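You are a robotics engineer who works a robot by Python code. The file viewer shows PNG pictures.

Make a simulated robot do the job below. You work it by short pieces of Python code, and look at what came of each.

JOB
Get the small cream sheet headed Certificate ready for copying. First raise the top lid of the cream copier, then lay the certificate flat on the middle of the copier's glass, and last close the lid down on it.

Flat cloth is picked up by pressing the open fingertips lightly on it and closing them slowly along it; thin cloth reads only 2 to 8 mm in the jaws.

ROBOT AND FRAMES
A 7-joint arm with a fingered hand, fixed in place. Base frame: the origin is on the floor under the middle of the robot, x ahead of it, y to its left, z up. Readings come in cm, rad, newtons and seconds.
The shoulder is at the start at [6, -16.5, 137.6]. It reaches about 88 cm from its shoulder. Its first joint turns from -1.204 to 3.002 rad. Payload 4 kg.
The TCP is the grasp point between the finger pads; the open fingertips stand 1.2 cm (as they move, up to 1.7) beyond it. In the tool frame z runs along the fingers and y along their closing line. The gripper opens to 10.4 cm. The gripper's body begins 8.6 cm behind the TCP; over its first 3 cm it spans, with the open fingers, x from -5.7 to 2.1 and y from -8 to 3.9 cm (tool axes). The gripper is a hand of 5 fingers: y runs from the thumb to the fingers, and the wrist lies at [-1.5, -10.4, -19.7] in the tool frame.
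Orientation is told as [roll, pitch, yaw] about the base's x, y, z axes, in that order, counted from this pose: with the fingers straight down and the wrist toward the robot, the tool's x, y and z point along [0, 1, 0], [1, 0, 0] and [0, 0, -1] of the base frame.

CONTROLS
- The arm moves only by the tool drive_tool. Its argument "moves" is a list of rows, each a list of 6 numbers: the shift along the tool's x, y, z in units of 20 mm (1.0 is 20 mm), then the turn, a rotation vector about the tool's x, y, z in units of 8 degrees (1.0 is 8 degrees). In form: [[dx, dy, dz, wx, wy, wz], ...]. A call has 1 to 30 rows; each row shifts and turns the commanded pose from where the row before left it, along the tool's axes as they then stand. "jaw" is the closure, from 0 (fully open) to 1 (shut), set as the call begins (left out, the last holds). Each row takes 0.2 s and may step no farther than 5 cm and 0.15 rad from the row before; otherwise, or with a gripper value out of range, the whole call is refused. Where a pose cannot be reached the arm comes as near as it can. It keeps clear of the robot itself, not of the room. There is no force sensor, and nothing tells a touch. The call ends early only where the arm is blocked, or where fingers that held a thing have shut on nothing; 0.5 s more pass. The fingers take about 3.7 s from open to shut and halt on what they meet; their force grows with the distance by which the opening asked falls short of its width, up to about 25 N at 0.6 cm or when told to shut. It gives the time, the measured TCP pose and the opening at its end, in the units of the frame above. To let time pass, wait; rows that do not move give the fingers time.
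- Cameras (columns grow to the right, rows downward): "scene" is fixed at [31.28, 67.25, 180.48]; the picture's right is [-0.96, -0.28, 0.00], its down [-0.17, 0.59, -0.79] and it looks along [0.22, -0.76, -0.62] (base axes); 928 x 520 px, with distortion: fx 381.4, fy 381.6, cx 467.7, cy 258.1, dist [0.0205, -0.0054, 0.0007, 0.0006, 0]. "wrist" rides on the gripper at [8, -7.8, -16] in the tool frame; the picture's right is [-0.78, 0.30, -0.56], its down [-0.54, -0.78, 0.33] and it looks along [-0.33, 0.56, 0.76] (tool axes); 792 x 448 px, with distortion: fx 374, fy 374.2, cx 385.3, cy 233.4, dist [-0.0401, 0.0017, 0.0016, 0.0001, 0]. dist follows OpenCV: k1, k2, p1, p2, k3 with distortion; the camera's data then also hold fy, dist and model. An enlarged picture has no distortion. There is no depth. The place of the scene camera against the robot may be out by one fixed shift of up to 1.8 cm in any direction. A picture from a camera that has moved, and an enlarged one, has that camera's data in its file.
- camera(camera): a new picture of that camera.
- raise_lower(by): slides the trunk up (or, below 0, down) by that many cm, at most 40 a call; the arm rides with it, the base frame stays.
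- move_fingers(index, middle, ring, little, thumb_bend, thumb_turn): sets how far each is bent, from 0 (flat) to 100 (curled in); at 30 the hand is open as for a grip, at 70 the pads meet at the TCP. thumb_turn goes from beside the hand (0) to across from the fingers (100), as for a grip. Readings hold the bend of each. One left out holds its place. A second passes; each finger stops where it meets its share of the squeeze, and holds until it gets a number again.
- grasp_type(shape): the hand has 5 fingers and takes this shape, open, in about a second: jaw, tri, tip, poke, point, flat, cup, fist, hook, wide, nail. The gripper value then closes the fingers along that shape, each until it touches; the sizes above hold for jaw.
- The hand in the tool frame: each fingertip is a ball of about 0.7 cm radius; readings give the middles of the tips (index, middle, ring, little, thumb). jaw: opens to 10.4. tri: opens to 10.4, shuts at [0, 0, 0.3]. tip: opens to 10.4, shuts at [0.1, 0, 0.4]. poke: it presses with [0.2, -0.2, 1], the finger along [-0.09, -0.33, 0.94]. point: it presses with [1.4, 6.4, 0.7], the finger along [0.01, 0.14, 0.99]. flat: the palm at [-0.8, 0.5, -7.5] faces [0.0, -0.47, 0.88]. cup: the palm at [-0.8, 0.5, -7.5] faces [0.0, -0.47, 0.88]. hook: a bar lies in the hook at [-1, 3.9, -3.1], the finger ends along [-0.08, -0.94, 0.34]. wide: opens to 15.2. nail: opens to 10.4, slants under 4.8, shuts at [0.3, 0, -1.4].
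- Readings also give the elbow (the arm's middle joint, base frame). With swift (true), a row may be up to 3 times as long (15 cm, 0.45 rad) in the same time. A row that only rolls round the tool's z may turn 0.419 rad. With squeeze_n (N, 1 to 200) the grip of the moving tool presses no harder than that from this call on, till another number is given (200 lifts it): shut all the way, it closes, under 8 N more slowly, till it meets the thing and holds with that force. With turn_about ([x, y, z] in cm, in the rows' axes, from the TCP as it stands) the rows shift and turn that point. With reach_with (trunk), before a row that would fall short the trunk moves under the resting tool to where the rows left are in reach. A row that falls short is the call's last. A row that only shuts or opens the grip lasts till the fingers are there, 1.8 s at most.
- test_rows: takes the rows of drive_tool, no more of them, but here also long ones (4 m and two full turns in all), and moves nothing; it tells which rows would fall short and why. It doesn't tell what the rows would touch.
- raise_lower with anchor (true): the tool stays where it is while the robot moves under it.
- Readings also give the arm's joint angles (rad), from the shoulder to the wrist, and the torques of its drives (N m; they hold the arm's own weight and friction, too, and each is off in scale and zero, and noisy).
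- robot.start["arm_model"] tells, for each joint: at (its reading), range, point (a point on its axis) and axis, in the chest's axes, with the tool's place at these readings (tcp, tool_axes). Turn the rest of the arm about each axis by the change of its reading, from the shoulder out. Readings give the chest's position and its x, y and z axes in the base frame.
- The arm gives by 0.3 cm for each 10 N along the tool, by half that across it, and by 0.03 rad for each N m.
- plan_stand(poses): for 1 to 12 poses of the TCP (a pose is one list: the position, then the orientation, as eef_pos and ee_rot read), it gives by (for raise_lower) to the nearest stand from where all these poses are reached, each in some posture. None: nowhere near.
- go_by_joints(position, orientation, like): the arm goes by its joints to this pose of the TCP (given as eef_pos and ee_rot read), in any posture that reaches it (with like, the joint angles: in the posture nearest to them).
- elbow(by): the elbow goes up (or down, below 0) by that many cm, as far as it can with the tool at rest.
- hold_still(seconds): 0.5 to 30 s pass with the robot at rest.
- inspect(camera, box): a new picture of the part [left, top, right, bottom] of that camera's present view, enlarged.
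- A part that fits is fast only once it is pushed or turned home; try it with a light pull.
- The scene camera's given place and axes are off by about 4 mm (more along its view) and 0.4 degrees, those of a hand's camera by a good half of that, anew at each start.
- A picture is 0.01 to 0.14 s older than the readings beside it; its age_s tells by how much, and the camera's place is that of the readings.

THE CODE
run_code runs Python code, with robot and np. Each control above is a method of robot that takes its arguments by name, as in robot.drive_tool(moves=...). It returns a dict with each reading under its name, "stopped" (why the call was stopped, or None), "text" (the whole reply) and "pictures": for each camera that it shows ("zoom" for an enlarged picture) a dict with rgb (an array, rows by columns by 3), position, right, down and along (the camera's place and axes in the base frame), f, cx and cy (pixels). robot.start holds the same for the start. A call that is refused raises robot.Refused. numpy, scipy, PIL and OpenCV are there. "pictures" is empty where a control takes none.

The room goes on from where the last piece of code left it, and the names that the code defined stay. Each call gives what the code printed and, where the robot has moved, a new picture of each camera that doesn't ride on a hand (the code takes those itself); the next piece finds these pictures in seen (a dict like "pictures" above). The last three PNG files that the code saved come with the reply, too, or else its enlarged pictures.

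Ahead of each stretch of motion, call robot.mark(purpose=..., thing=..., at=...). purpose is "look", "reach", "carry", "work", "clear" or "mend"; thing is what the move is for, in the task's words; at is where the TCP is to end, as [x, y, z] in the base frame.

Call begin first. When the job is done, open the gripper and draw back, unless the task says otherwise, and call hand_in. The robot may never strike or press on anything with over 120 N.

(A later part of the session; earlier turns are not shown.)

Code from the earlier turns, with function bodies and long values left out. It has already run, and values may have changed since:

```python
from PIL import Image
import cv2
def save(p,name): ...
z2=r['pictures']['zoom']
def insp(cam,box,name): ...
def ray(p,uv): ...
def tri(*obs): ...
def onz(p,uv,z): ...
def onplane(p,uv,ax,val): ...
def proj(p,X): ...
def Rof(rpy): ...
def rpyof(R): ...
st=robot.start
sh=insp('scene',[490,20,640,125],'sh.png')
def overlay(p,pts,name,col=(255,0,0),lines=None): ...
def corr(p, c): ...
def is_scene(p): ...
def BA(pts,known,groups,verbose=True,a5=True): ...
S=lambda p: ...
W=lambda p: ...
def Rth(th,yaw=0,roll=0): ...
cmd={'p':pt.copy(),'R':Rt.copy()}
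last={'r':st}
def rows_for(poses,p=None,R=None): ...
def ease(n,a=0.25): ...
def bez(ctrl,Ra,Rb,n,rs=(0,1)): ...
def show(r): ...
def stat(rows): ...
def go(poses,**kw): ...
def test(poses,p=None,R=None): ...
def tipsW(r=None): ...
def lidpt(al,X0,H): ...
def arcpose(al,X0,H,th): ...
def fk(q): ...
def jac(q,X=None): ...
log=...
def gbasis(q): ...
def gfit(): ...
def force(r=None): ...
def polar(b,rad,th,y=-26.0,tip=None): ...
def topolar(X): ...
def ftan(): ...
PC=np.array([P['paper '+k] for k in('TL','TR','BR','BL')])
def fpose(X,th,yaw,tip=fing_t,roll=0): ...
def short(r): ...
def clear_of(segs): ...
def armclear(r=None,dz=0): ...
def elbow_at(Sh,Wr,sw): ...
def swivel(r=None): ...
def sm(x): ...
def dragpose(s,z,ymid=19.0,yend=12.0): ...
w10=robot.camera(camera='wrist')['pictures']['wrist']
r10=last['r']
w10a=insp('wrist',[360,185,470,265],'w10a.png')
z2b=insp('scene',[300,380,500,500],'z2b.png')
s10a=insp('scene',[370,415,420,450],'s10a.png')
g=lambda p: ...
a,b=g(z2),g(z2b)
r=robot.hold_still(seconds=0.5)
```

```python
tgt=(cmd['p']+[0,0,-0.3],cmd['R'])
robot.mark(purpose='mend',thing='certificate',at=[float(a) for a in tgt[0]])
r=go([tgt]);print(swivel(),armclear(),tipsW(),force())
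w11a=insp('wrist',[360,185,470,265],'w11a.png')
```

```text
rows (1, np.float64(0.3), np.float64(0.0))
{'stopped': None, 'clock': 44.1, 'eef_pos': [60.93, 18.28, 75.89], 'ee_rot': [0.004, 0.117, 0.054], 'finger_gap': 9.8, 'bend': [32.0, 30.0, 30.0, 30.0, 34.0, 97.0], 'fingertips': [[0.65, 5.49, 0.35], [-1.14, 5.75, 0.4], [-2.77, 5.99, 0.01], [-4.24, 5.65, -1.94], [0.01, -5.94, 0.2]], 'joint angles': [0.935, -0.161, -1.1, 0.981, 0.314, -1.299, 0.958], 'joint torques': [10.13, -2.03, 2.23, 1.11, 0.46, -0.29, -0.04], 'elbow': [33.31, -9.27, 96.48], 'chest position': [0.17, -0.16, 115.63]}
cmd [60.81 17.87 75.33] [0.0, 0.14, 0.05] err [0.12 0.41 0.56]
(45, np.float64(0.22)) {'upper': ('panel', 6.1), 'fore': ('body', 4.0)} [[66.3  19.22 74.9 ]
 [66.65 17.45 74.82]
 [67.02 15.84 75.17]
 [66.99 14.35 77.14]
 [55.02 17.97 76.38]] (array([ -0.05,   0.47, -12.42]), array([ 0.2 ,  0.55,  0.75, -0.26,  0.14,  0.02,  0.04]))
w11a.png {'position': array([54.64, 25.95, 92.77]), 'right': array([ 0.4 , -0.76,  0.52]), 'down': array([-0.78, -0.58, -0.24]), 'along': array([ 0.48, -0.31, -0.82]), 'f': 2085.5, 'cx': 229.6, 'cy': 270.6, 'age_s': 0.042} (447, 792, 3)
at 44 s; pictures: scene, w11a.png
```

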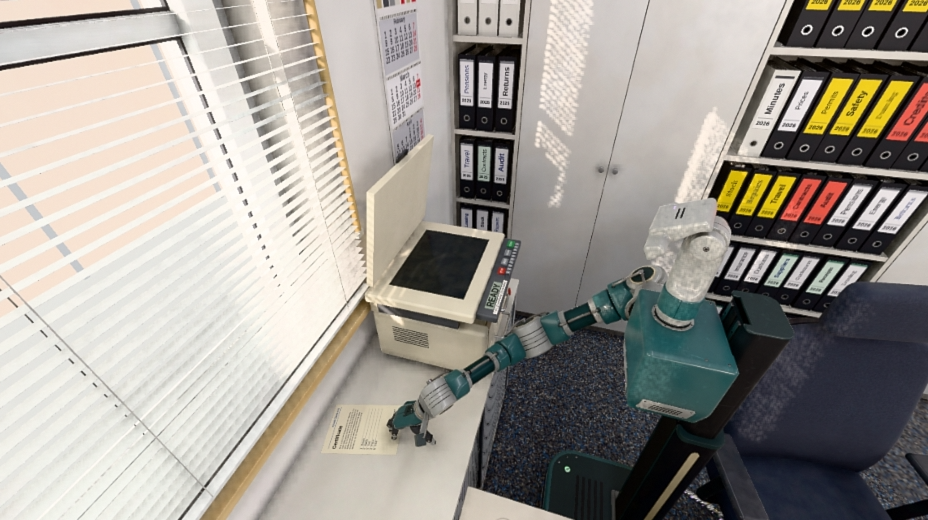

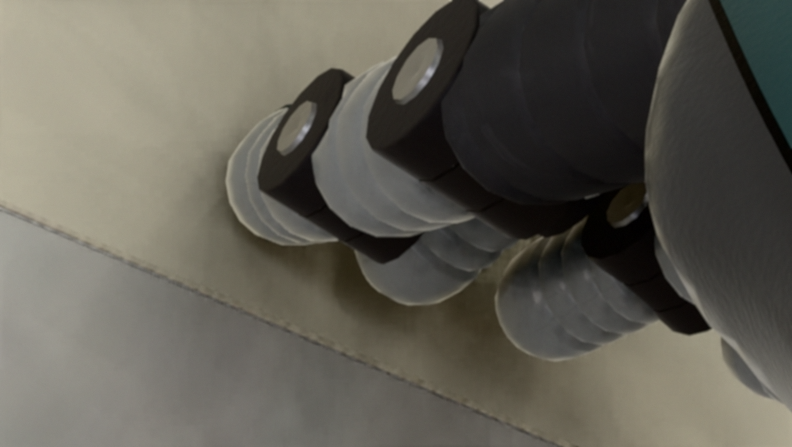

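```python
Q=Rth(-5,3)
p0=cmd['p'].copy()
path=[(p0+[0,0,0.9],cmd['R']),(p0+[1.4,-0.2,1.2],Rth(-6.5,3)),(p0+[2.9,-0.4,0.9],Q)]
robot.mark(purpose='mend',thing='certificate',at=[float(a) for a in path[-1][0]])
r=go(path)
r=robot.grasp_type(shape='wide');show(r);print(swivel(),armclear(),tipsW(),force())
w12=robot.camera(camera='wrist')['pictures']['wrist'];save(w12,'w12.png')
w12a=insp('wrist',[360,140,500,250],'w12a.png')
s12a=insp('scene',[350,400,430,455],'s12a.png')
```

```text
rows (3, np.float64(1.54), np.float64(0.026))
{'stopped': None, 'clock': 45.2, 'eef_pos': [63.56, 17.64, 76.27], 'ee_rot': [-0.003, 0.088, 0.053], 'finger_gap': 9.8, 'bend': [32.0, 30.0, 30.0, 30.0, 34.0, 97.0], 'fingertips': [[0.65, 5.49, 0.35], [-1.14, 5.93, 0.4], [-2.77, 5.99, 0.01], [-4.24, 5.65, -1.94], [0.01, -5.94, 0.2]], 'joint angles': [1.051, -0.143, -1.255, 0.899, 0.463, -1.204, 1.016], 'joint torques': [17.0, -3.48, 4.72, 3.34, -0.6, 0.31, -0.02], 'elbow': [35.31, -9.6, 99.56], 'chest position': [0.38, -0.06, 115.56]}
cmd [63.71 17.47 76.23] [0.0, 0.087, 0.052] err [-0.15  0.17  0.04]
{'stopped': None, 'clock': 46.1, 'eef_pos': [63.57, 17.6, 76.29], 'ee_rot': [-0.001, 0.088, 0.053], 'finger_gap': 14.79, 'bend': [14.0, 17.0, 16.0, 4.0, 0.0, 100.0], 'fingertips': [[0.59, 8.24, -1.33], [-1.11, 8.13, -1.19], [-2.78, 7.85, -1.26], [-4.51, 7.33, -3.36], [0.1, -8.19, -1.3]], 'joint angles': [1.051, -0.143, -1.253, 0.899, 0.461, -1.204, 1.016], 'joint torques': [17.43, -4.31, 4.55, 3.64, -0.62, 0.41, -0.03], 'elbow': [35.51, -9.82, 99.45], 'chest position': [0.37, -0.06, 115.56]}
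cmd [63.71 17.47 76.23] [0.0, 0.087, 0.052] err [-0.14  0.13  0.06]
(58, np.float64(0.17)) {'upper': ('panel', 3.1), 'fore': ('panel', 1.2)} [[71.85 18.63 76.89]
 [71.82 16.93 76.76]
 [71.64 15.25 76.86]
 [71.4  13.5  79.  ]
 [55.53 17.28 78.3 ]] (array([ 0.91,  0.36, -0.33]), array([-0.4 , -0.52,  0.19, -0.04, -0.07, -0.02, -0.05]))
w12a.png {'position': array([56.8 , 25.38, 92.71]), 'right': array([ 0.38, -0.76,  0.53]), 'down': array([-0.77, -0.58, -0.26]), 'along': array([ 0.5 , -0.31, -0.81]), 'f': 1510.2, 'cx': 214.0, 'cy': 380.1, 'age_s': 0.051} (447, 792, 3)
s12a.png {'position': array([ 31.28,  67.25, 180.48]), 'right': array([-0.96, -0.28,  0.  ]), 'down': array([-0.17,  0.59, -0.79]), 'along': array([ 0.22, -0.76, -0.62]), 'f': 3630.2, 'cx': 1200.3, 'cy': -1343.5, 'age_s': 0.021} (518, 928, 3)
at 46 s; pictures: scene, w12.png, w12a.png, s12a.png
```

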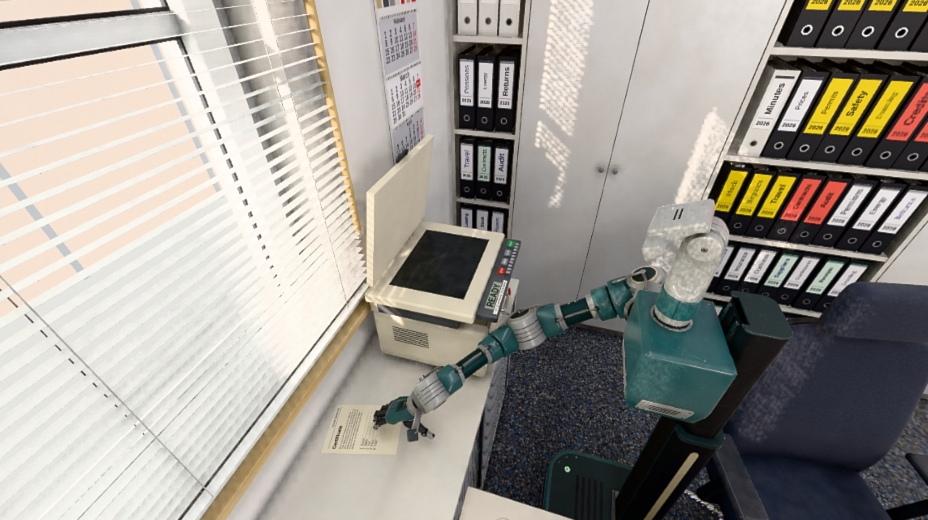

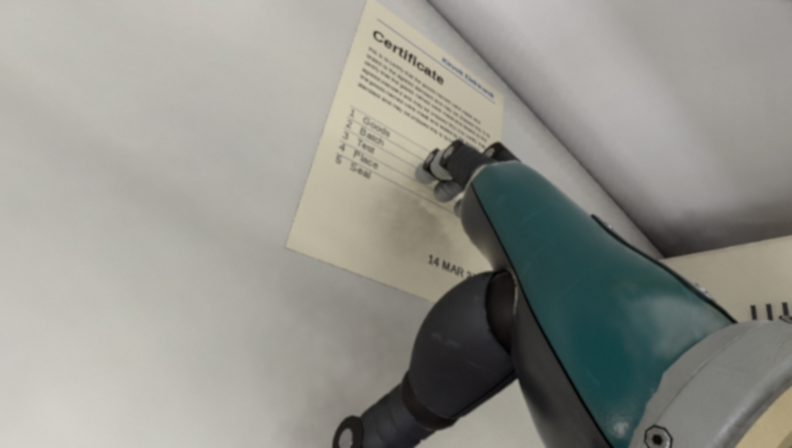

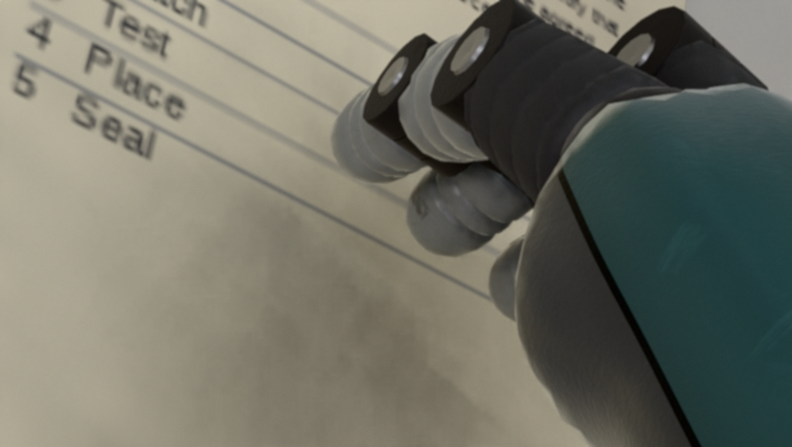

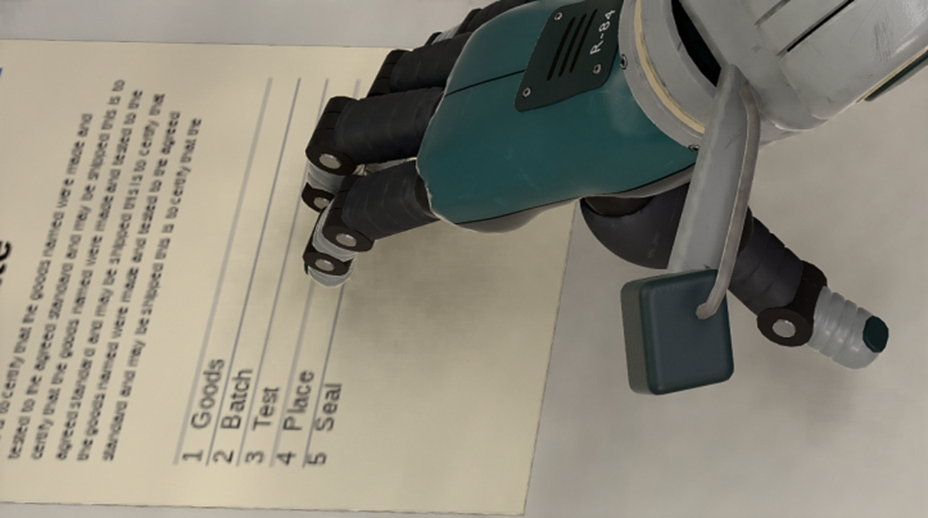

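```python
r12=last['r'];log.append((r12['joint angles'],r12['joint torques']))
def intool(p,uv,r,x):
    o,d=ray(p,uv);Q=Rof(r['ee_rot']);o=Q.T@(o-r['eef_pos']);d=Q.T@d;return o+d*(x-o[0])/d[0]
print('wide index DIP,PIP',intool(W(w12a),(393,77),r12,1.4),intool(W(w12a),(470,47),r12,1.55),'tip',intool(W(w12a),(378,136),r12,0.59))
print('jaw index DIP,PIP',intool(W(w10a),(296,127),r10,1.4),intool(W(w10a),(417,71),r10,1.55),'tip',intool(W(w10a),(293,178),r10,0.65))
print('wide middle DIP,PIP (scene)',intool(S(s12a),(320,201),r12,-0.35),intool(S(s12a),(329,161),r12,-0.25),'index',intool(S(s12a),(325,265),r12,1.4),intool(S(s12a),(346,240),r12,1.55))
print('start jaw: index tip,DIP,PIP,MCP',[intool(S(sh),uv,st,x) for uv,x in[((231,437),.66),((241,407),1.4),((264,356),1.55),((303,250),1.3)]])
print('start jaw: middle DIP,PIP',[intool(S(sh),uv,st,x) for uv,x in[((221,393),-.35),((231,331),-.25)]])
print('start jaw: thumb IP, MCP, base',[intool(S(sh),uv,st,x) for uv,x in[((474,407),.9),((461,326),0.3),((440,222),0.5)]])
w12b=insp('wrist',[410,160,470,210],'w12b.png')
```

```text
wide index DIP,PIP [ 1.4   7.76 -2.44] [ 1.55  6.73 -4.47] tip [ 0.59  8.2  -1.01]
jaw index DIP,PIP [ 1.4   4.56 -1.18] [ 1.55  3.93 -3.5 ] tip [0.65 5.06 0.11]
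wide middle DIP,PIP (scene) [-0.35  8.96 -2.39] [-0.25  7.95 -5.04] index [ 1.4   8.07 -2.13] [ 1.55  6.82 -4.16]
start jaw: index tip,DIP,PIP,MCP [array([0.66, 5.85, 0.39]), array([ 1.4 ,  5.37, -1.23]), array([ 1.55,  4.47, -3.6 ]), array([ 1.3 ,  3.16, -8.11])]
start jaw: middle DIP,PIP [array([-0.35,  6.65, -1.31]), array([-0.25,  6.38, -4.14])]
start jaw: thumb IP, MCP, base [array([ 0.9 , -5.27, -1.92]), array([ 0.3 , -4.14, -5.19]), array([ 0.5 , -2.61, -9.41])]
w12b.png {'position': array([56.8 , 25.38, 92.71]), 'right': array([ 0.38, -0.76,  0.53]), 'down': array([-0.77, -0.58, -0.26]), 'along': array([ 0.5 , -0.31, -0.81]), 'f': 3326.2, 'cx': -92.1, 'cy': 655.3, 'age_s': 0.051} (447, 792, 3)
at 46 s; pictures: w12b.png
```

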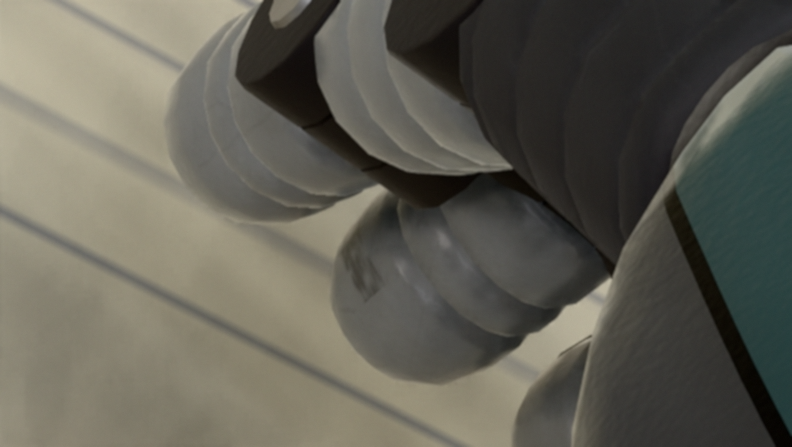

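```python
robot.mark(purpose='mend',thing='certificate',at=[float(a) for a in cmd['p']])
r=robot.move_fingers(index=11,middle=4,ring=4);show(r)
r=robot.elbow(by=-4.5);show(r);print(swivel(),armclear(),tipsW(),force())
w13a=insp('wrist',[380,110,520,230],'w13a.png')
s13a=insp('scene',[350,400,430,455],'s13a.png')
```

```text
{'stopped': None, 'clock': 47.4, 'eef_pos': [63.57, 17.6, 76.29], 'ee_rot': [-0.001, 0.088, 0.053], 'finger_gap': 15.21, 'bend': [11.0, 12.0, 4.0, 0.0, 0.0, 100.0], 'fingertips': [[0.81, 8.41, -1.22], [-1.06, 8.91, -0.78], [-3.16, 9.34, -1.89], [-4.59, 7.84, -3.82], [0.06, -8.31, -1.48]], 'joint angles': [1.051, -0.143, -1.253, 0.899, 0.461, -1.204, 1.016], 'joint torques': [17.36, -3.85, 4.51, 3.48, -0.55, 0.39, -0.06], 'elbow': [35.51, -9.82, 99.45], 'chest position': [0.36, -0.06, 115.56]}
cmd [63.71 17.47 76.23] [0.0, 0.087, 0.052] err [-0.14  0.13  0.06]
{'stopped': None, 'clock': 48.7, 'eef_pos': [63.44, 17.63, 76.23], 'ee_rot': [-0.001, 0.088, 0.053], 'finger_gap': 15.21, 'bend': [11.0, 4.0, 4.0, 0.0, 0.0, 100.0], 'fingertips': [[0.81, 8.41, -1.22], [-1.15, 10.16, -1.49], [-3.19, 9.42, -1.92], [-4.59, 7.84, -3.82], [0.06, -8.31, -1.48]], 'joint angles': [0.848, -0.267, -0.787, 0.895, 0.044, -1.264, 0.763], 'joint torques': [16.74, -5.71, 1.78, 5.87, -0.5, 0.63, 0.01], 'elbow': [31.27, -6.15, 95.49], 'chest position': [0.25, -0.07, 115.65]}
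cmd [63.71 17.47 76.23] [0.0, 0.087, 0.052] err [-0.27  0.16 -0.  ]
(26, np.float64(0.34)) {'upper': ('panel', 8.4), 'fore': ('body', 5.7)} [[71.87 18.89 76.71]
 [73.74 17.03 76.82]
 [73.15 14.95 77.32]
 [71.82 13.48 79.35]
 [55.3  17.26 78.43]] (array([ 1.51,  0.52, -0.78]), array([ 0.03, -0.07, -0.38,  0.02, -0.03,  0.  , -0.02]))
w13a.png {'position': array([56.78, 25.43, 92.76]), 'right': array([ 0.39, -0.76,  0.53]), 'down': array([-0.77, -0.58, -0.26]), 'along': array([ 0.5 , -0.31, -0.81]), 'f': 1377.9, 'cx': 154.9, 'cy': 459.6, 'age_s': 0.038} (447, 792, 3)
s13a.png {'position': array([ 31.28,  67.25, 180.48]), 'right': array([-0.96, -0.28,  0.  ]), 'down': array([-0.17,  0.59, -0.79]), 'along': array([ 0.22, -0.76, -0.62]), 'f': 3630.2, 'cx': 1200.3, 'cy': -1343.5, 'age_s': 0.042} (518, 928, 3)
at 49 s; pictures: scene, w13a.png, s13a.png
```

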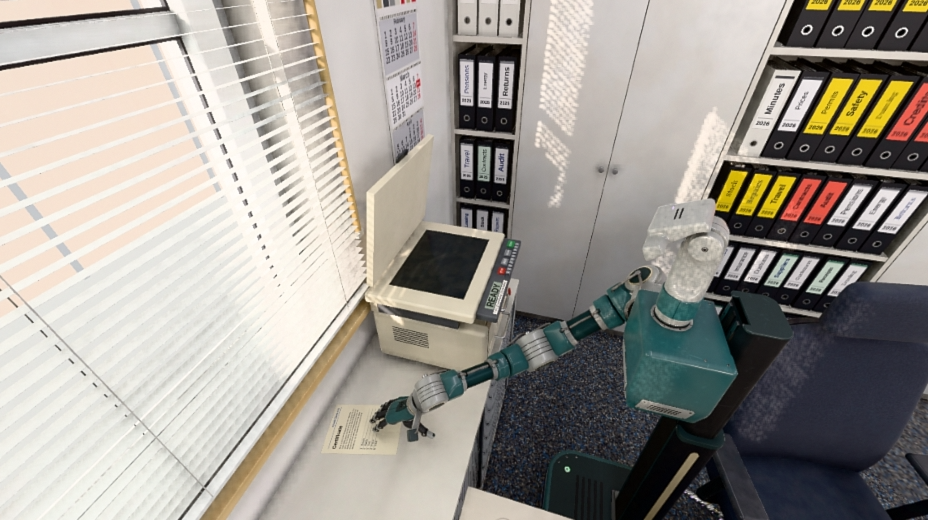

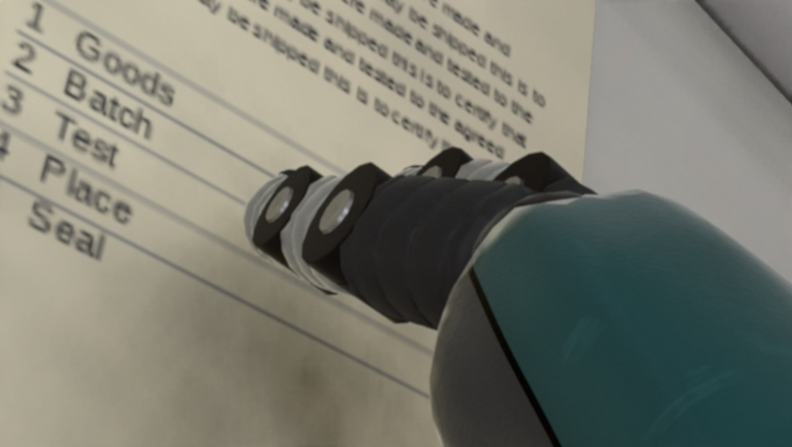

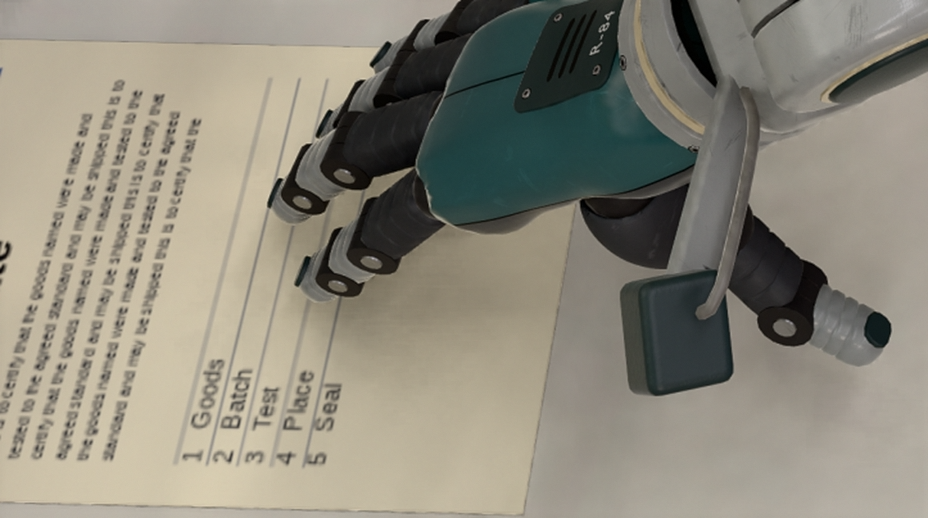

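```python
r13=last['r'];log.append((r13['joint angles'],r13['joint torques']))
fing_t=np.mean(np.array(r13['fingertips'])[:2],0)
F0=cmd['p']+cmd['R']@fing_t;print(F0)
zd=74.38
path=[fpose([F0[0]+dx,F0[1]+dy,z],-5,3,tip=fing_t) for dx,dy,z in[(-0.3,-0.1,75.6),(-0.5,-0.2,74.7),(-0.5,-0.2,zd),(-1.0,-0.2,zd),(-2.0,-0.2,zd),(-3.0,-0.2,zd)]]
robot.mark(purpose='work',thing='certificate',at=[float(a) for a in path[-1][0]])
r=go(path);print(swivel(),armclear(),tipsW(),force())
w14=robot.camera(camera='wrist')['pictures']['wrist'];overlay(W(w14),list(PC),'w14.png')
z2c=insp('scene',[300,380,500,500],'z2c.png');overlay(S(z2c),list(PC),'z2c.png')
```

```text
[73.07 17.79 76.77]
rows (6, np.float64(1.22), np.float64(0.0))
{'stopped': None, 'clock': 50.3, 'eef_pos': [60.58, 17.21, 73.82], 'ee_rot': [0.001, 0.081, 0.054], 'finger_gap': 15.75, 'bend': [7.0, 3.0, 4.0, 0.0, 0.0, 100.0], 'fingertips': [[1.01, 8.85, -1.6], [-1.0, 10.3, -1.72], [-3.19, 9.42, -1.92], [-4.59, 7.84, -3.82], [0.06, -8.31, -1.48]], 'joint angles': [0.833, -0.155, -1.014, 1.025, 0.166, -1.276, 0.925], 'joint torques': [14.72, -5.69, 3.31, 4.38, -0.05, 0.2, -0.15], 'elbow': [31.08, -9.53, 93.9], 'chest position': [0.22, -0.1, 115.64]}
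cmd [60.71 17.27 73.84] [0.0, 0.087, 0.052] err [-0.13 -0.06 -0.02]
(37, np.float64(0.31)) {'upper': ('panel', 9.2), 'fore': ('body', 5.0)} [[69.46 18.7  74.7 ]
 [71.02 16.77 74.7 ]
 [70.28 14.54 74.97]
 [68.94 13.06 76.99]
 [52.43 16.83 75.97]] (array([-1.06,  0.43, -2.06]), array([ 0.24, -0.35,  0.52, -0.42,  0.06,  0.01, -0.14]))
z2c.png {'position': array([ 31.28,  67.25, 180.48]), 'right': array([-0.96, -0.28,  0.  ]), 'down': array([-0.17,  0.59, -0.79]), 'along': array([ 0.22, -0.76, -0.62]), 'f': 1666.6, 'cx': 758.1, 'cy': -529.1, 'age_s': 0.047} (518, 928, 3)
at 50 s; pictures: scene, w14.png, z2c.png
```

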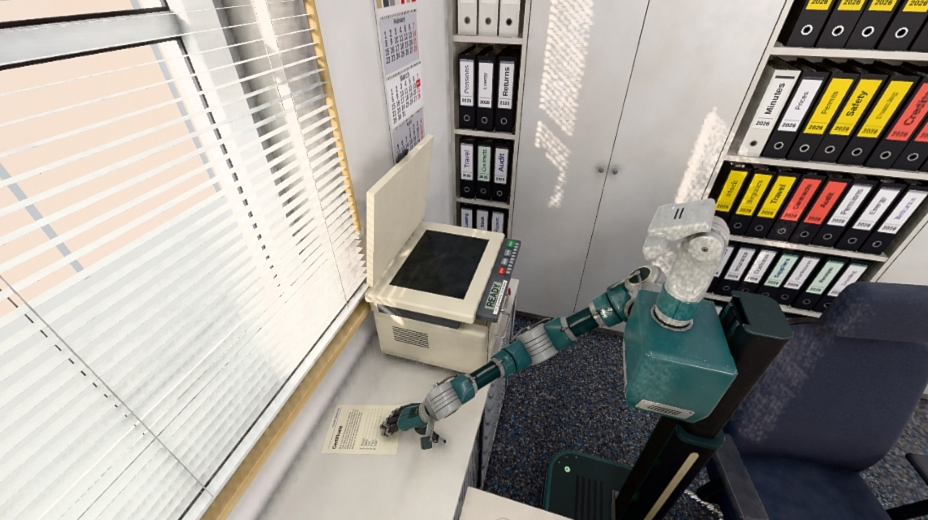

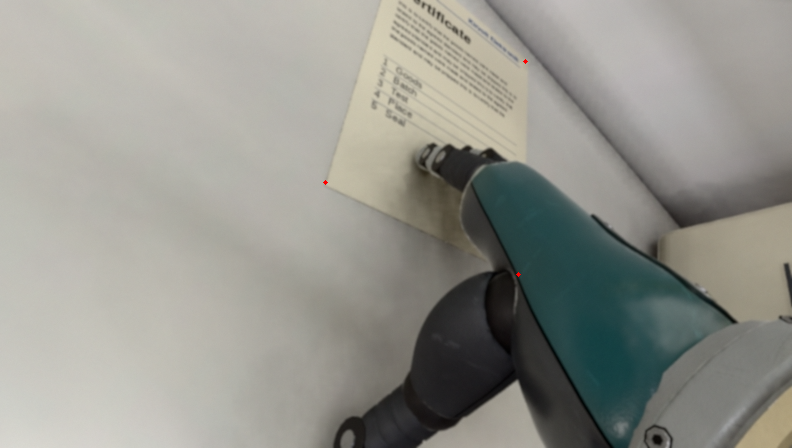

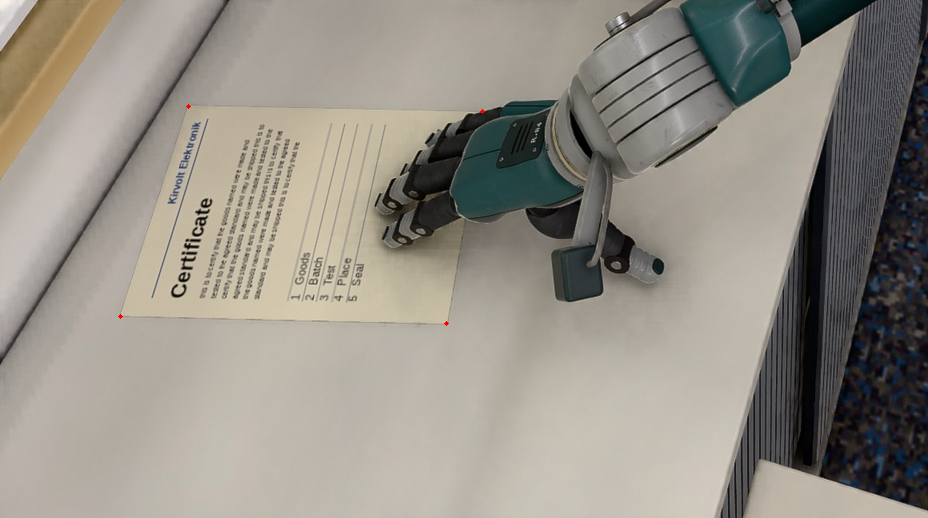

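```python
F1=cmd['p']+cmd['R']@fing_t
zd=73.6
path=[fpose([F1[0]+dx,F1[1],z],th,3,tip=fing_t) for dx,z,th in[(0,74.0,-6),(0,zd,-7),(-0.3,zd,-7),(-0.7,zd,-7),(-1.1,zd,-7),(-1.5,zd,-7),(-1.9,zd,-7)]]
robot.mark(purpose='work',thing='certificate',at=[float(a) for a in path[-1][0]])
r=go(path);print(swivel(),armclear(),tipsW(),force())
w15=insp('wrist',[310,90,540,280],'w15.png')
z2d=insp('scene',[300,380,500,500],'z2d.png');overlay(S(z2d),list(PC),'z2d.png')
def shiftpx(p,q,bx=[(160,190,280,310),(170,110,300,200),(280,240,370,335)]):
    a,b=g(p),g(q)
    for (x0,y0,x1,y1) in bx:
        try:
            cc,M=cv2.findTransformECC(a[y0:y1,x0:x1],b[y0:y1,x0:x1],np.eye(2,3,dtype=np.float32),cv2.MOTION_TRANSLATION);print(round(cc,3),M[:,2])
        except Exception as e: print('no match')
shiftpx(z2b,z2c);shiftpx(z2c,z2d)
```

```text
rows (7, np.float64(0.4), np.float64(0.017))
{'stopped': None, 'clock': 52.2, 'eef_pos': [58.86, 17.46, 73.76], 'ee_rot': [-0.001, 0.093, 0.056], 'finger_gap': 16.03, 'bend': [3.0, 1.0, 5.0, 0.0, 0.0, 100.0], 'fingertips': [[1.44, 9.03, -1.74], [-1.17, 10.57, -1.8], [-3.18, 9.3, -1.78], [-4.59, 7.84, -3.82], [0.06, -8.31, -1.48]], 'joint angles': [0.927, -0.082, -1.239, 1.091, 0.349, -1.281, 1.08], 'joint torques': [9.98, -3.24, 2.62, 2.54, 1.02, -0.53, -0.08], 'elbow': [33.33, -11.71, 95.8], 'chest position': [0.24, -0.2, 115.65]}
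cmd [58.8  17.27 73.39] [0.0, 0.122, 0.052] err [0.06 0.19 0.37]
(52, np.float64(0.11)) {'upper': ('panel', 6.3), 'fore': ('body', 3.7)} [[67.92 19.41 74.65]
 [69.6  16.89 74.57]
 [68.45 14.81 74.67]
 [67.27 13.34 76.84]
 [50.73 17.07 76.01]] (array([-4.71, -0.15, -8.35]), array([ 0.05,  0.58,  0.8 , -0.24,  0.14,  0.03,  0.04]))
w15.png {'position': array([52.26, 24.95, 90.38]), 'right': array([ 0.39, -0.76,  0.53]), 'down': array([-0.77, -0.58, -0.26]), 'along': array([ 0.5 , -0.31, -0.81]), 'f': 869.4, 'cx': 301.8, 'cy': 338.3, 'age_s': 0.048} (447, 792, 3)
z2d.png {'position': array([ 31.28,  67.25, 180.48]), 'right': array([-0.96, -0.28,  0.  ]), 'down': array([-0.17,  0.59, -0.79]), 'along': array([ 0.22, -0.76, -0.62]), 'f': 1666.6, 'cx': 758.1, 'cy': -529.1, 'age_s': 0.019} (518, 928, 3)
0.994 [0.13 0.07]
0.984 [0.14 0.05]
0.952 [0.15 0.08]
0.982 [ 2.15 -0.3 ]
0.908 [ 2.39 -0.17]
0.942 [1.84 0.27]
at 52 s; pictures: scene, w15.png, z2d.png
```

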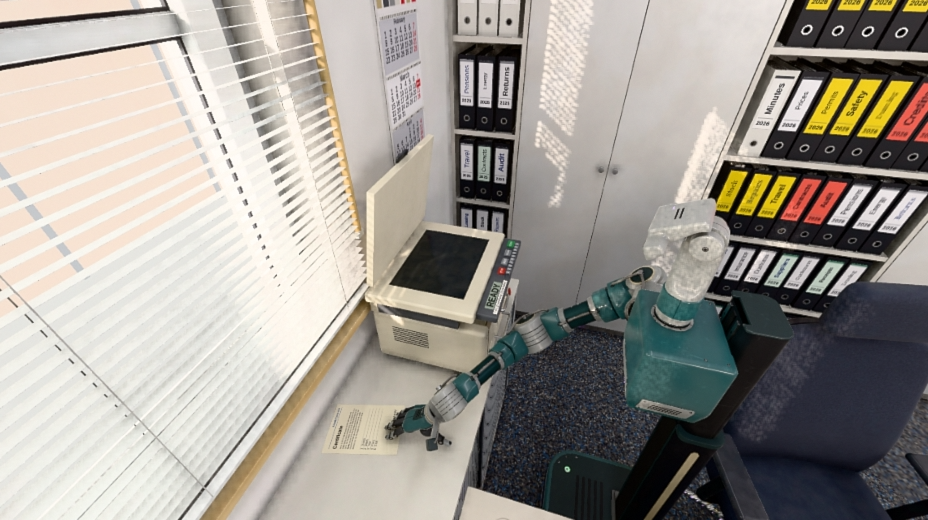

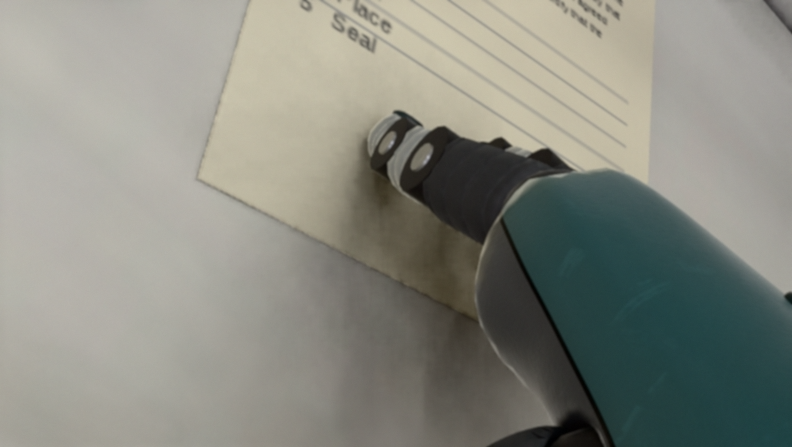

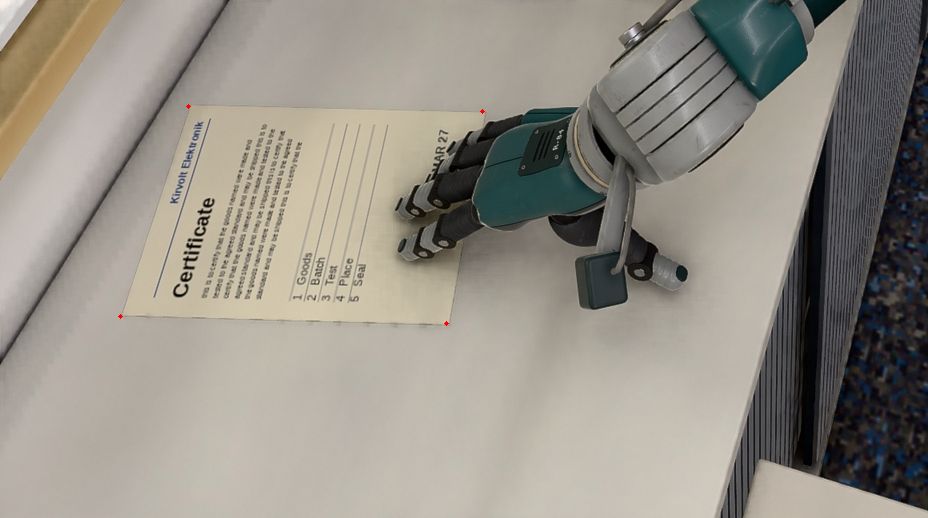

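```python
w15b=insp('wrist',[325,140,405,200],'w15b.png')
F1=cmd['p']+cmd['R']@fing_t
zd=73.05
path=[fpose([F1[0]+dx,F1[1],z],th,3,tip=fing_t) for dx,z,th in[(0,zd,-8),(-0.3,zd,-8),(-0.6,zd,-8),(-0.9,zd,-8),(-1.2,zd,-8)]]
robot.mark(purpose='work',thing='certificate',at=[float(a) for a in path[-1][0]])
r=go(path);print(swivel(),armclear(),tipsW(),force())
w16=insp('wrist',[310,90,540,280],'w16.png')
z2e=insp('scene',[300,380,500,500],'z2e.png');overlay(S(z2e),list(PC),'z2e.png')
def shiftpx(p,q):
    a,b=g(p),g(q)
    for (x0,y0,x1,y1) in[(165,195,260,305),(170,115,290,200)]:
        m_=cv2.matchTemplate(b,a[y0:y1,x0:x1],cv2.TM_CCOEFF_NORMED);_,v,_,l=cv2.minMaxLoc(m_);print(round(v,2),l[0]-x0,l[1]-y0)
shiftpx(z2d,z2e)
```

```text
w15b.png {'position': array([52.26, 24.95, 90.38]), 'right': array([ 0.39, -0.76,  0.53]), 'down': array([-0.77, -0.58, -0.26]), 'along': array([ 0.5 , -0.31, -0.81]), 'f': 2770.2, 'cx': 547.0, 'cy': 694.6, 'age_s': 0.048} (447, 792, 3)
rows (5, np.float64(0.39), np.float64(0.017))
{'stopped': None, 'clock': 53.7, 'eef_pos': [57.95, 17.34, 73.57], 'ee_rot': [-0.004, 0.097, 0.052], 'finger_gap': 16.34, 'bend': [1.0, 0.0, 3.0, 0.0, 0.0, 100.0], 'fingertips': [[1.57, 9.34, -2.23], [-1.13, 10.72, -2.15], [-3.21, 9.33, -2.11], [-4.59, 7.84, -3.82], [0.06, -8.31, -1.48]], 'joint angles': [1.012, -0.047, -1.41, 1.131, 0.476, -1.265, 1.203], 'joint torques': [9.72, -2.92, 2.61, 1.47, 1.67, -0.77, -0.15], 'elbow': [34.91, -12.96, 97.75], 'chest position': [0.3, -0.05, 115.7]}
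cmd [57.59 17.27 73.  ] [-0.0, 0.14, 0.052] err [0.36 0.07 0.57]
(63, np.float64(0.15)) {'upper': ('panel', 4.1), 'fore': ('panel', 2.5)} [[67.37 19.41 74.88]
 [68.87 16.79 74.68]
 [67.6  14.64 74.78]
 [66.35 13.2  76.63]
 [49.83 16.98 75.85]] (array([-6.99, -1.17, -9.26]), array([ 0.92,  0.33,  1.07, -1.21,  0.33,  0.05,  0.04]))
w16.png {'position': array([51.35, 25.11, 90.09]), 'right': array([ 0.39, -0.75,  0.53]), 'down': array([-0.78, -0.58, -0.25]), 'along': array([ 0.49, -0.31, -0.81]), 'f': 869.4, 'cx': 301.8, 'cy': 338.3, 'age_s': 0.02} (447, 792, 3)
z2e.png {'position': array([ 31.28,  67.25, 180.48]), 'right': array([-0.96, -0.28,  0.  ]), 'down': array([-0.17,  0.59, -0.79]), 'along': array([ 0.22, -0.76, -0.62]), 'f': 1666.6, 'cx': 758.1, 'cy': -529.1, 'age_s': 0.023} (518, 928, 3)
0.96 0 0
0.92 0 0
at 54 s; pictures: scene, w15b.png, w16.png, z2e.png
```

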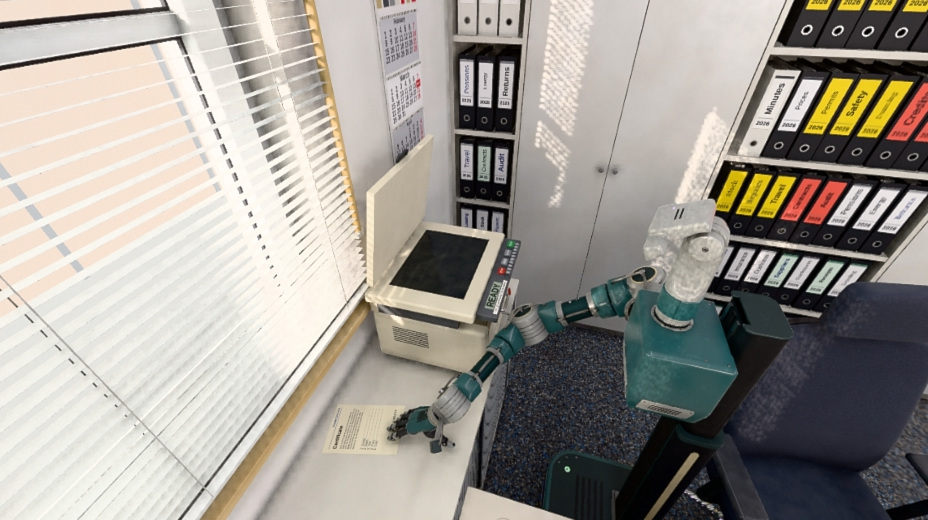

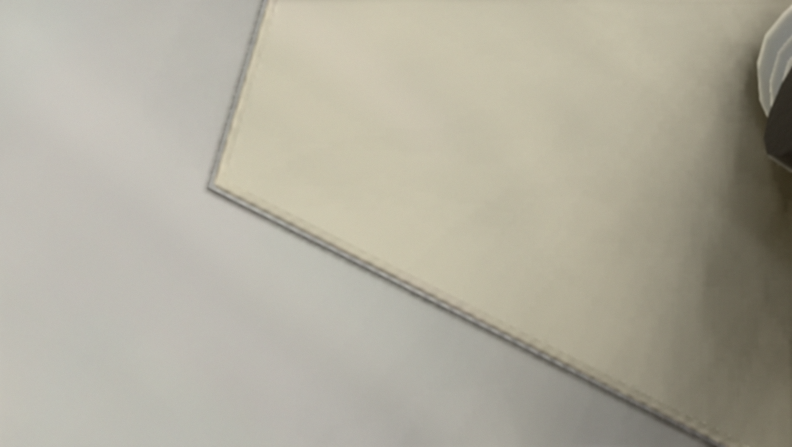

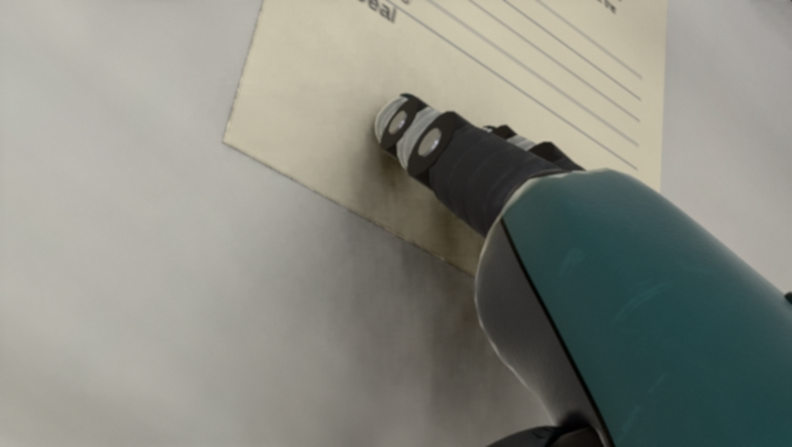

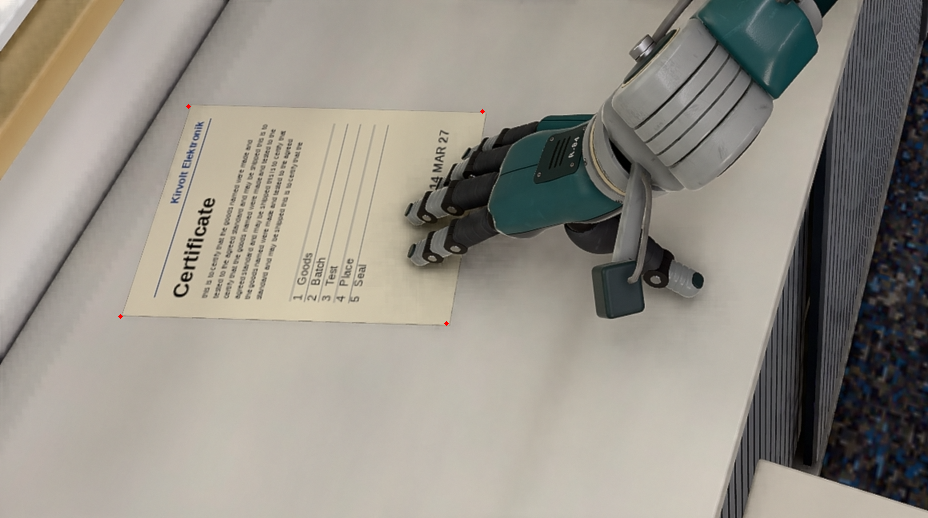

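```python
e1=insp('wrist',[330,60,440,170],'e1.png')
e2=insp('scene',[320,430,402,462],'e2.png')
e3=insp('wrist',[335,140,470,225],'e3.png')
```

```text
e1.png {'position': array([51.35, 25.11, 90.09]), 'right': array([ 0.39, -0.75,  0.53]), 'down': array([-0.78, -0.58, -0.25]), 'along': array([ 0.49, -0.31, -0.81]), 'f': 1494.4, 'cx': 397.2, 'cy': 700.8, 'age_s': 0.02} (447, 792, 3)
e2.png {'position': array([ 31.28,  67.25, 180.48]), 'right': array([-0.96, -0.28,  0.  ]), 'down': array([-0.17,  0.59, -0.79]), 'along': array([ 0.22, -0.76, -0.62]), 'f': 4347.4, 'cx': 1673.3, 'cy': -1866.7, 'age_s': 0.023} (518, 928, 3)
e3.png {'position': array([51.35, 25.11, 90.09]), 'right': array([ 0.39, -0.75,  0.53]), 'down': array([-0.78, -0.58, -0.25]), 'along': array([ 0.49, -0.31, -0.81]), 'f': 1955.8, 'cx': 305.4, 'cy': 490.8, 'age_s': 0.02} (447, 792, 3)
at 54 s; pictures: e1.png, e2.png, e3.png
```

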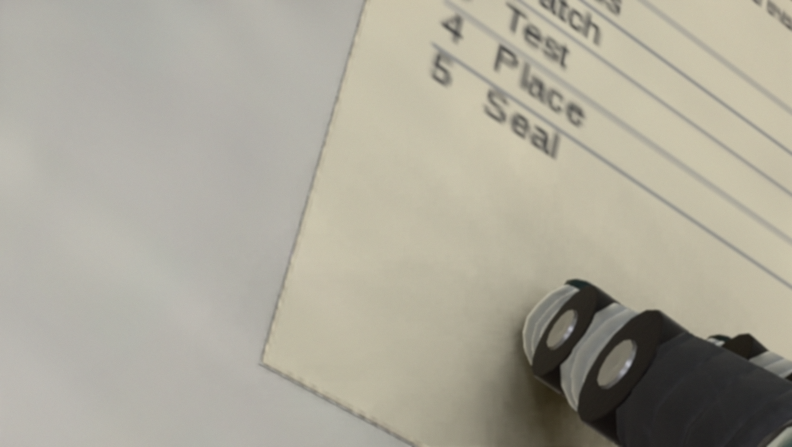

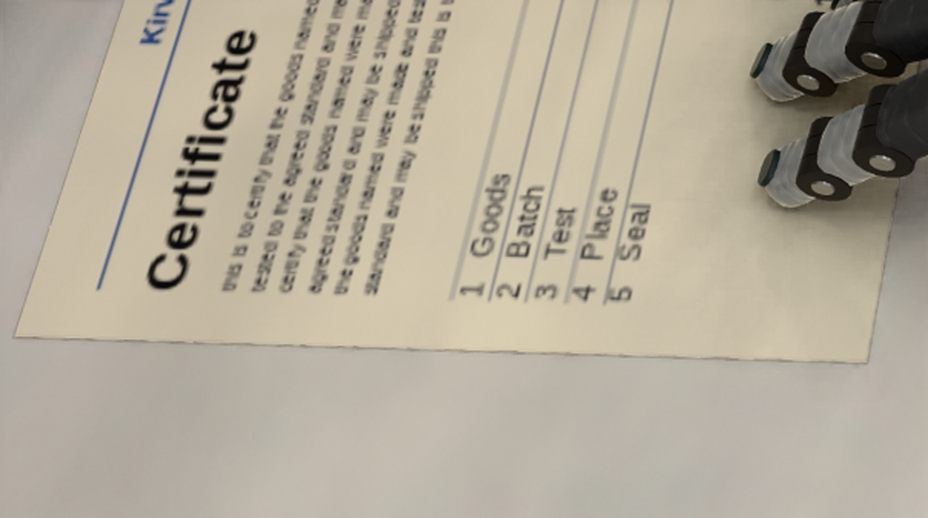

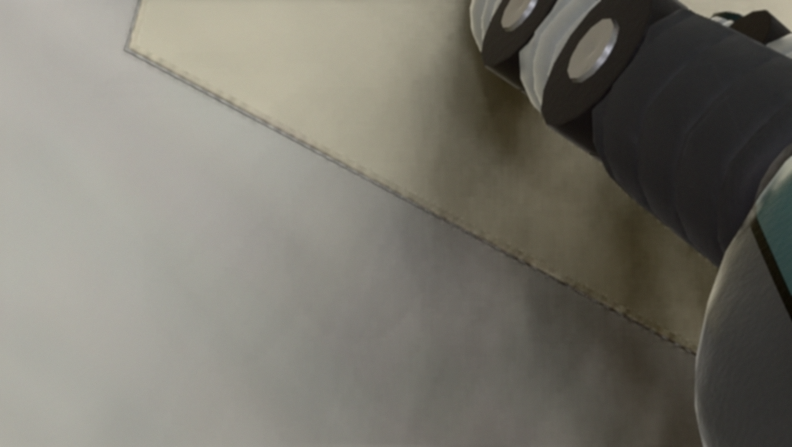

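```python
from scipy.ndimage import map_coordinates,gaussian_filter1d
def strip(p,A,B,w=14,n=700,k=8):
    A=np.array(A,float);B=np.array(B,float);d=(B-A)/np.linalg.norm(B-A);nn=np.array([-d[1],d[0]])
    T=np.linspace(0,1,n)[None,:,None];O=np.linspace(-w,w,2*w*k)[:,None,None];X=A+(B-A)*T+nn*O
    im=np.array(p['rgb']).astype(float)
    s=np.stack([map_coordinates(im[...,c],[X[...,1],X[...,0]],order=1,mode='nearest') for c in range(3)],-1)
    s=gaussian_filter1d(s,6,axis=1);s=s/s[:40].mean((0,2),keepdims=True)*170
    return np.clip((s-170)*2+170,0,255).astype(np.uint8)
Image.fromarray(np.vstack([strip(e3,(126,48),(692,352)),strip(w11a,(0,203),(565,445)),strip(e2,(15,336),(868,362))])).save('strips.png')
```

```text
at 54 s; pictures: strips.png
```

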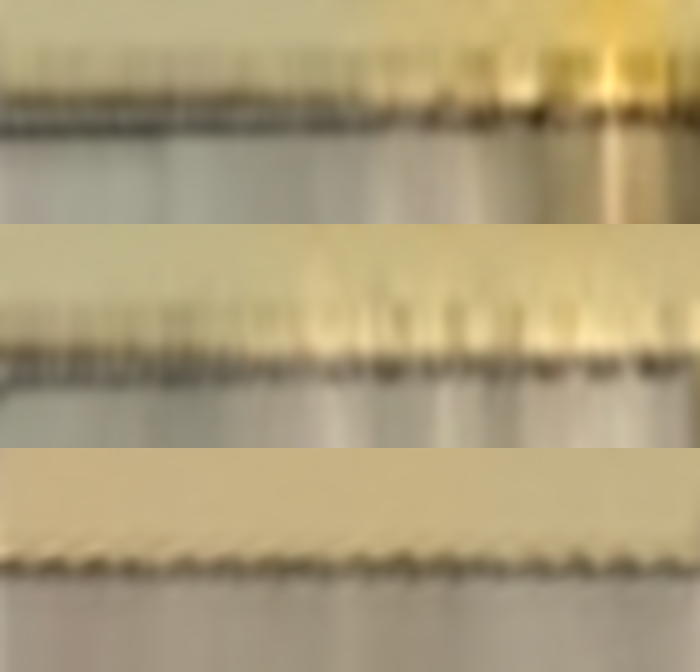

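```python
BLc=onz(W(w16),(222,143),74.05);e_=onz(W(w16),(473,274),74.05);v=(BLc-e_)/np.linalg.norm(BLc-e_);u=np.array([v[1],-v[0],0]);yawp=np.degrees(np.arctan2(u[1],u[0]));near=BLc-7.4*v
print(BLc,near,yawp)
Qp=Rth(0.3,yawp);pin=near+4.9*u+0.3*v;pin[2]=75.75
up1=(cmd['p']+[0.3,0,2.2],Rth(-5,3.5))
path=bez([up1[0],up1[0]+[3,0,3],pin+[-1,0,2.5],pin],up1[1],Qp,8)
t=test([up1]+path+[(pin+[0,0,-0.9],Qp)]);print(short(robot.test_rows(moves=rows_for([up1]+path+[(pin+[0,0,-0.9],Qp),(pin+[0,0,-0.9]+0.5*u,Qp),(pin+[0,0,-0.9]+1.0*u,Qp),(pin+[0,0,-0.9]+2.0*u,Qp),(pin+[0,0,-0.9]+3.0*u,Qp)]))))
if 'every row' in t['text']:
    robot.mark(purpose='reach',thing='certificate',at=[float(a) for a in pin])
    r=go([up1]);r=robot.elbow(by=-9);show(r);print(swivel(),armclear())
    r=go(path,jaw=0.316);print(swivel(),armclear(),tipsW(),force())
    w17=robot.camera(camera='wrist')['pictures']['wrist'];save(w17,'w17.png')
    z2f=insp('scene',[300,380,500,500],'z2f.png')
```

```text
[63.72 22.84 74.05] [65.65 15.7  74.05] 15.08195406808575
every row is in reach
fingertips at the last pose, as now bent (base frame): [[78.9, 21.1, 77.1], [80.8, 19.0, 77.0], [80.1, 16.6, 77.0], [78.9, 14.8, 78.7], [62.2, 15.1, 76.2]]
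would fall short: row 13, 14 (row 13: joint 2 at its end (1 is at the shoulder); short by 1.0 cm and 0.0 rad; the last pose is in reach with the trunk moved by -10.0 cm; with reach_with the robot looks for a place from which the rows are in reach)
rows (1, np.float64(2.22), np.float64(0.053))
{'stopped': None, 'clock': 55.2, 'eef_pos': [57.79, 17.2, 75.23], 'ee_rot': [-0.001, 0.088, 0.06], 'finger_gap': 16.32, 'bend': [1.0, 4.0, 0.0, 0.0, 0.0, 100.0], 'fingertips': [[1.57, 9.34, -2.23], [-1.01, 10.05, -1.37], [-3.18, 9.59, -2.21], [-4.59, 7.84, -3.82], [0.06, -8.31, -1.48]], 'joint angles': [1.044, -0.024, -1.431, 1.189, 0.499, -1.288, 1.223], 'joint torques': [16.36, -3.99, 6.09, 2.5, -0.61, 0.31, -0.07], 'elbow': [35.39, -13.71, 98.81], 'chest position': [0.25, -0.16, 115.67]}
cmd [57.89 17.27 75.2 ] [0.0, 0.087, 0.061] err [-0.1  -0.07  0.03]
{'stopped': None, 'clock': 56.8, 'eef_pos': [57.77, 17.17, 75.19], 'ee_rot': [-0.001, 0.088, 0.06], 'finger_gap': 16.32, 'bend': [1.0, 4.0, 0.0, 0.0, 0.0, 100.0], 'fingertips': [[1.57, 9.34, -2.23], [-1.01, 10.05, -1.37], [-3.19, 9.62, -2.11], [-4.59, 7.84, -3.82], [0.06, -8.31, -1.48]], 'joint angles': [0.63, -0.243, -0.738, 1.19, -0.11, -1.386, 0.726], 'joint torques': [14.16, -7.03, 1.51, 6.12, -0.54, 0.59, -0.03], 'elbow': [26.49, -7.24, 90.17], 'chest position': [0.3, -0.12, 115.73]}
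cmd [57.89 17.27 75.2 ] [0.0, 0.087, 0.061] err [-0.12 -0.1  -0.01]
(16, np.float64(0.36)) {'upper': ('body', 14.7), 'fore': ('body', 8.7)}
rows (8, np.float64(2.14), np.float64(0.035))
{'stopped': None, 'clock': 59.5, 'eef_pos': [70.28, 17.21, 75.93], 'ee_rot': [0.001, -0.005, 0.263], 'finger_gap': 10.34, 'bend': [31.0, 30.0, 30.0, 30.0, 30.0, 97.0], 'fingertips': [[0.69, 5.73, 0.33], [-1.08, 5.87, 0.45], [-2.71, 6.04, 0.04], [-4.28, 5.66, -1.93], [-0.05, -5.99, 0.19]], 'joint angles': [1.089, -0.255, -1.089, 0.515, 0.478, -0.86, 0.595], 'joint torques': [18.3, -3.71, 2.9, 4.24, -0.34, 0.64, -0.04], 'elbow': [35.25, -6.12, 101.47], 'chest position': [0.61, 0.02, 115.62]}
cmd [70.3  17.26 75.75] [0.0, -0.005, 0.263] err [-0.02 -0.05  0.18]
(50, np.float64(0.84)) {'upper': ('panel', 3.3), 'fore': ('panel', 1.9)} [[75.64 19.37 75.63]
 [76.23 17.69 75.51]
 [76.82 16.16 75.92]
 [76.85 14.54 77.88]
 [64.51 15.6  75.71]] (array([ 0.93,  0.35, -0.9 ]), array([-0.22,  0.01,  0.35,  0.06, -0.02,  0.  , -0.05]))
z2f.png {'position': array([ 31.28,  67.25, 180.48]), 'right': array([-0.96, -0.28,  0.  ]), 'down': array([-0.17,  0.59, -0.79]), 'along': array([ 0.22, -0.76, -0.62]), 'f': 1666.6, 'cx': 758.1, 'cy': -529.1, 'age_s': 0.024} (518, 928, 3)
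at 60 s; pictures: scene, w17.png, z2f.png
```

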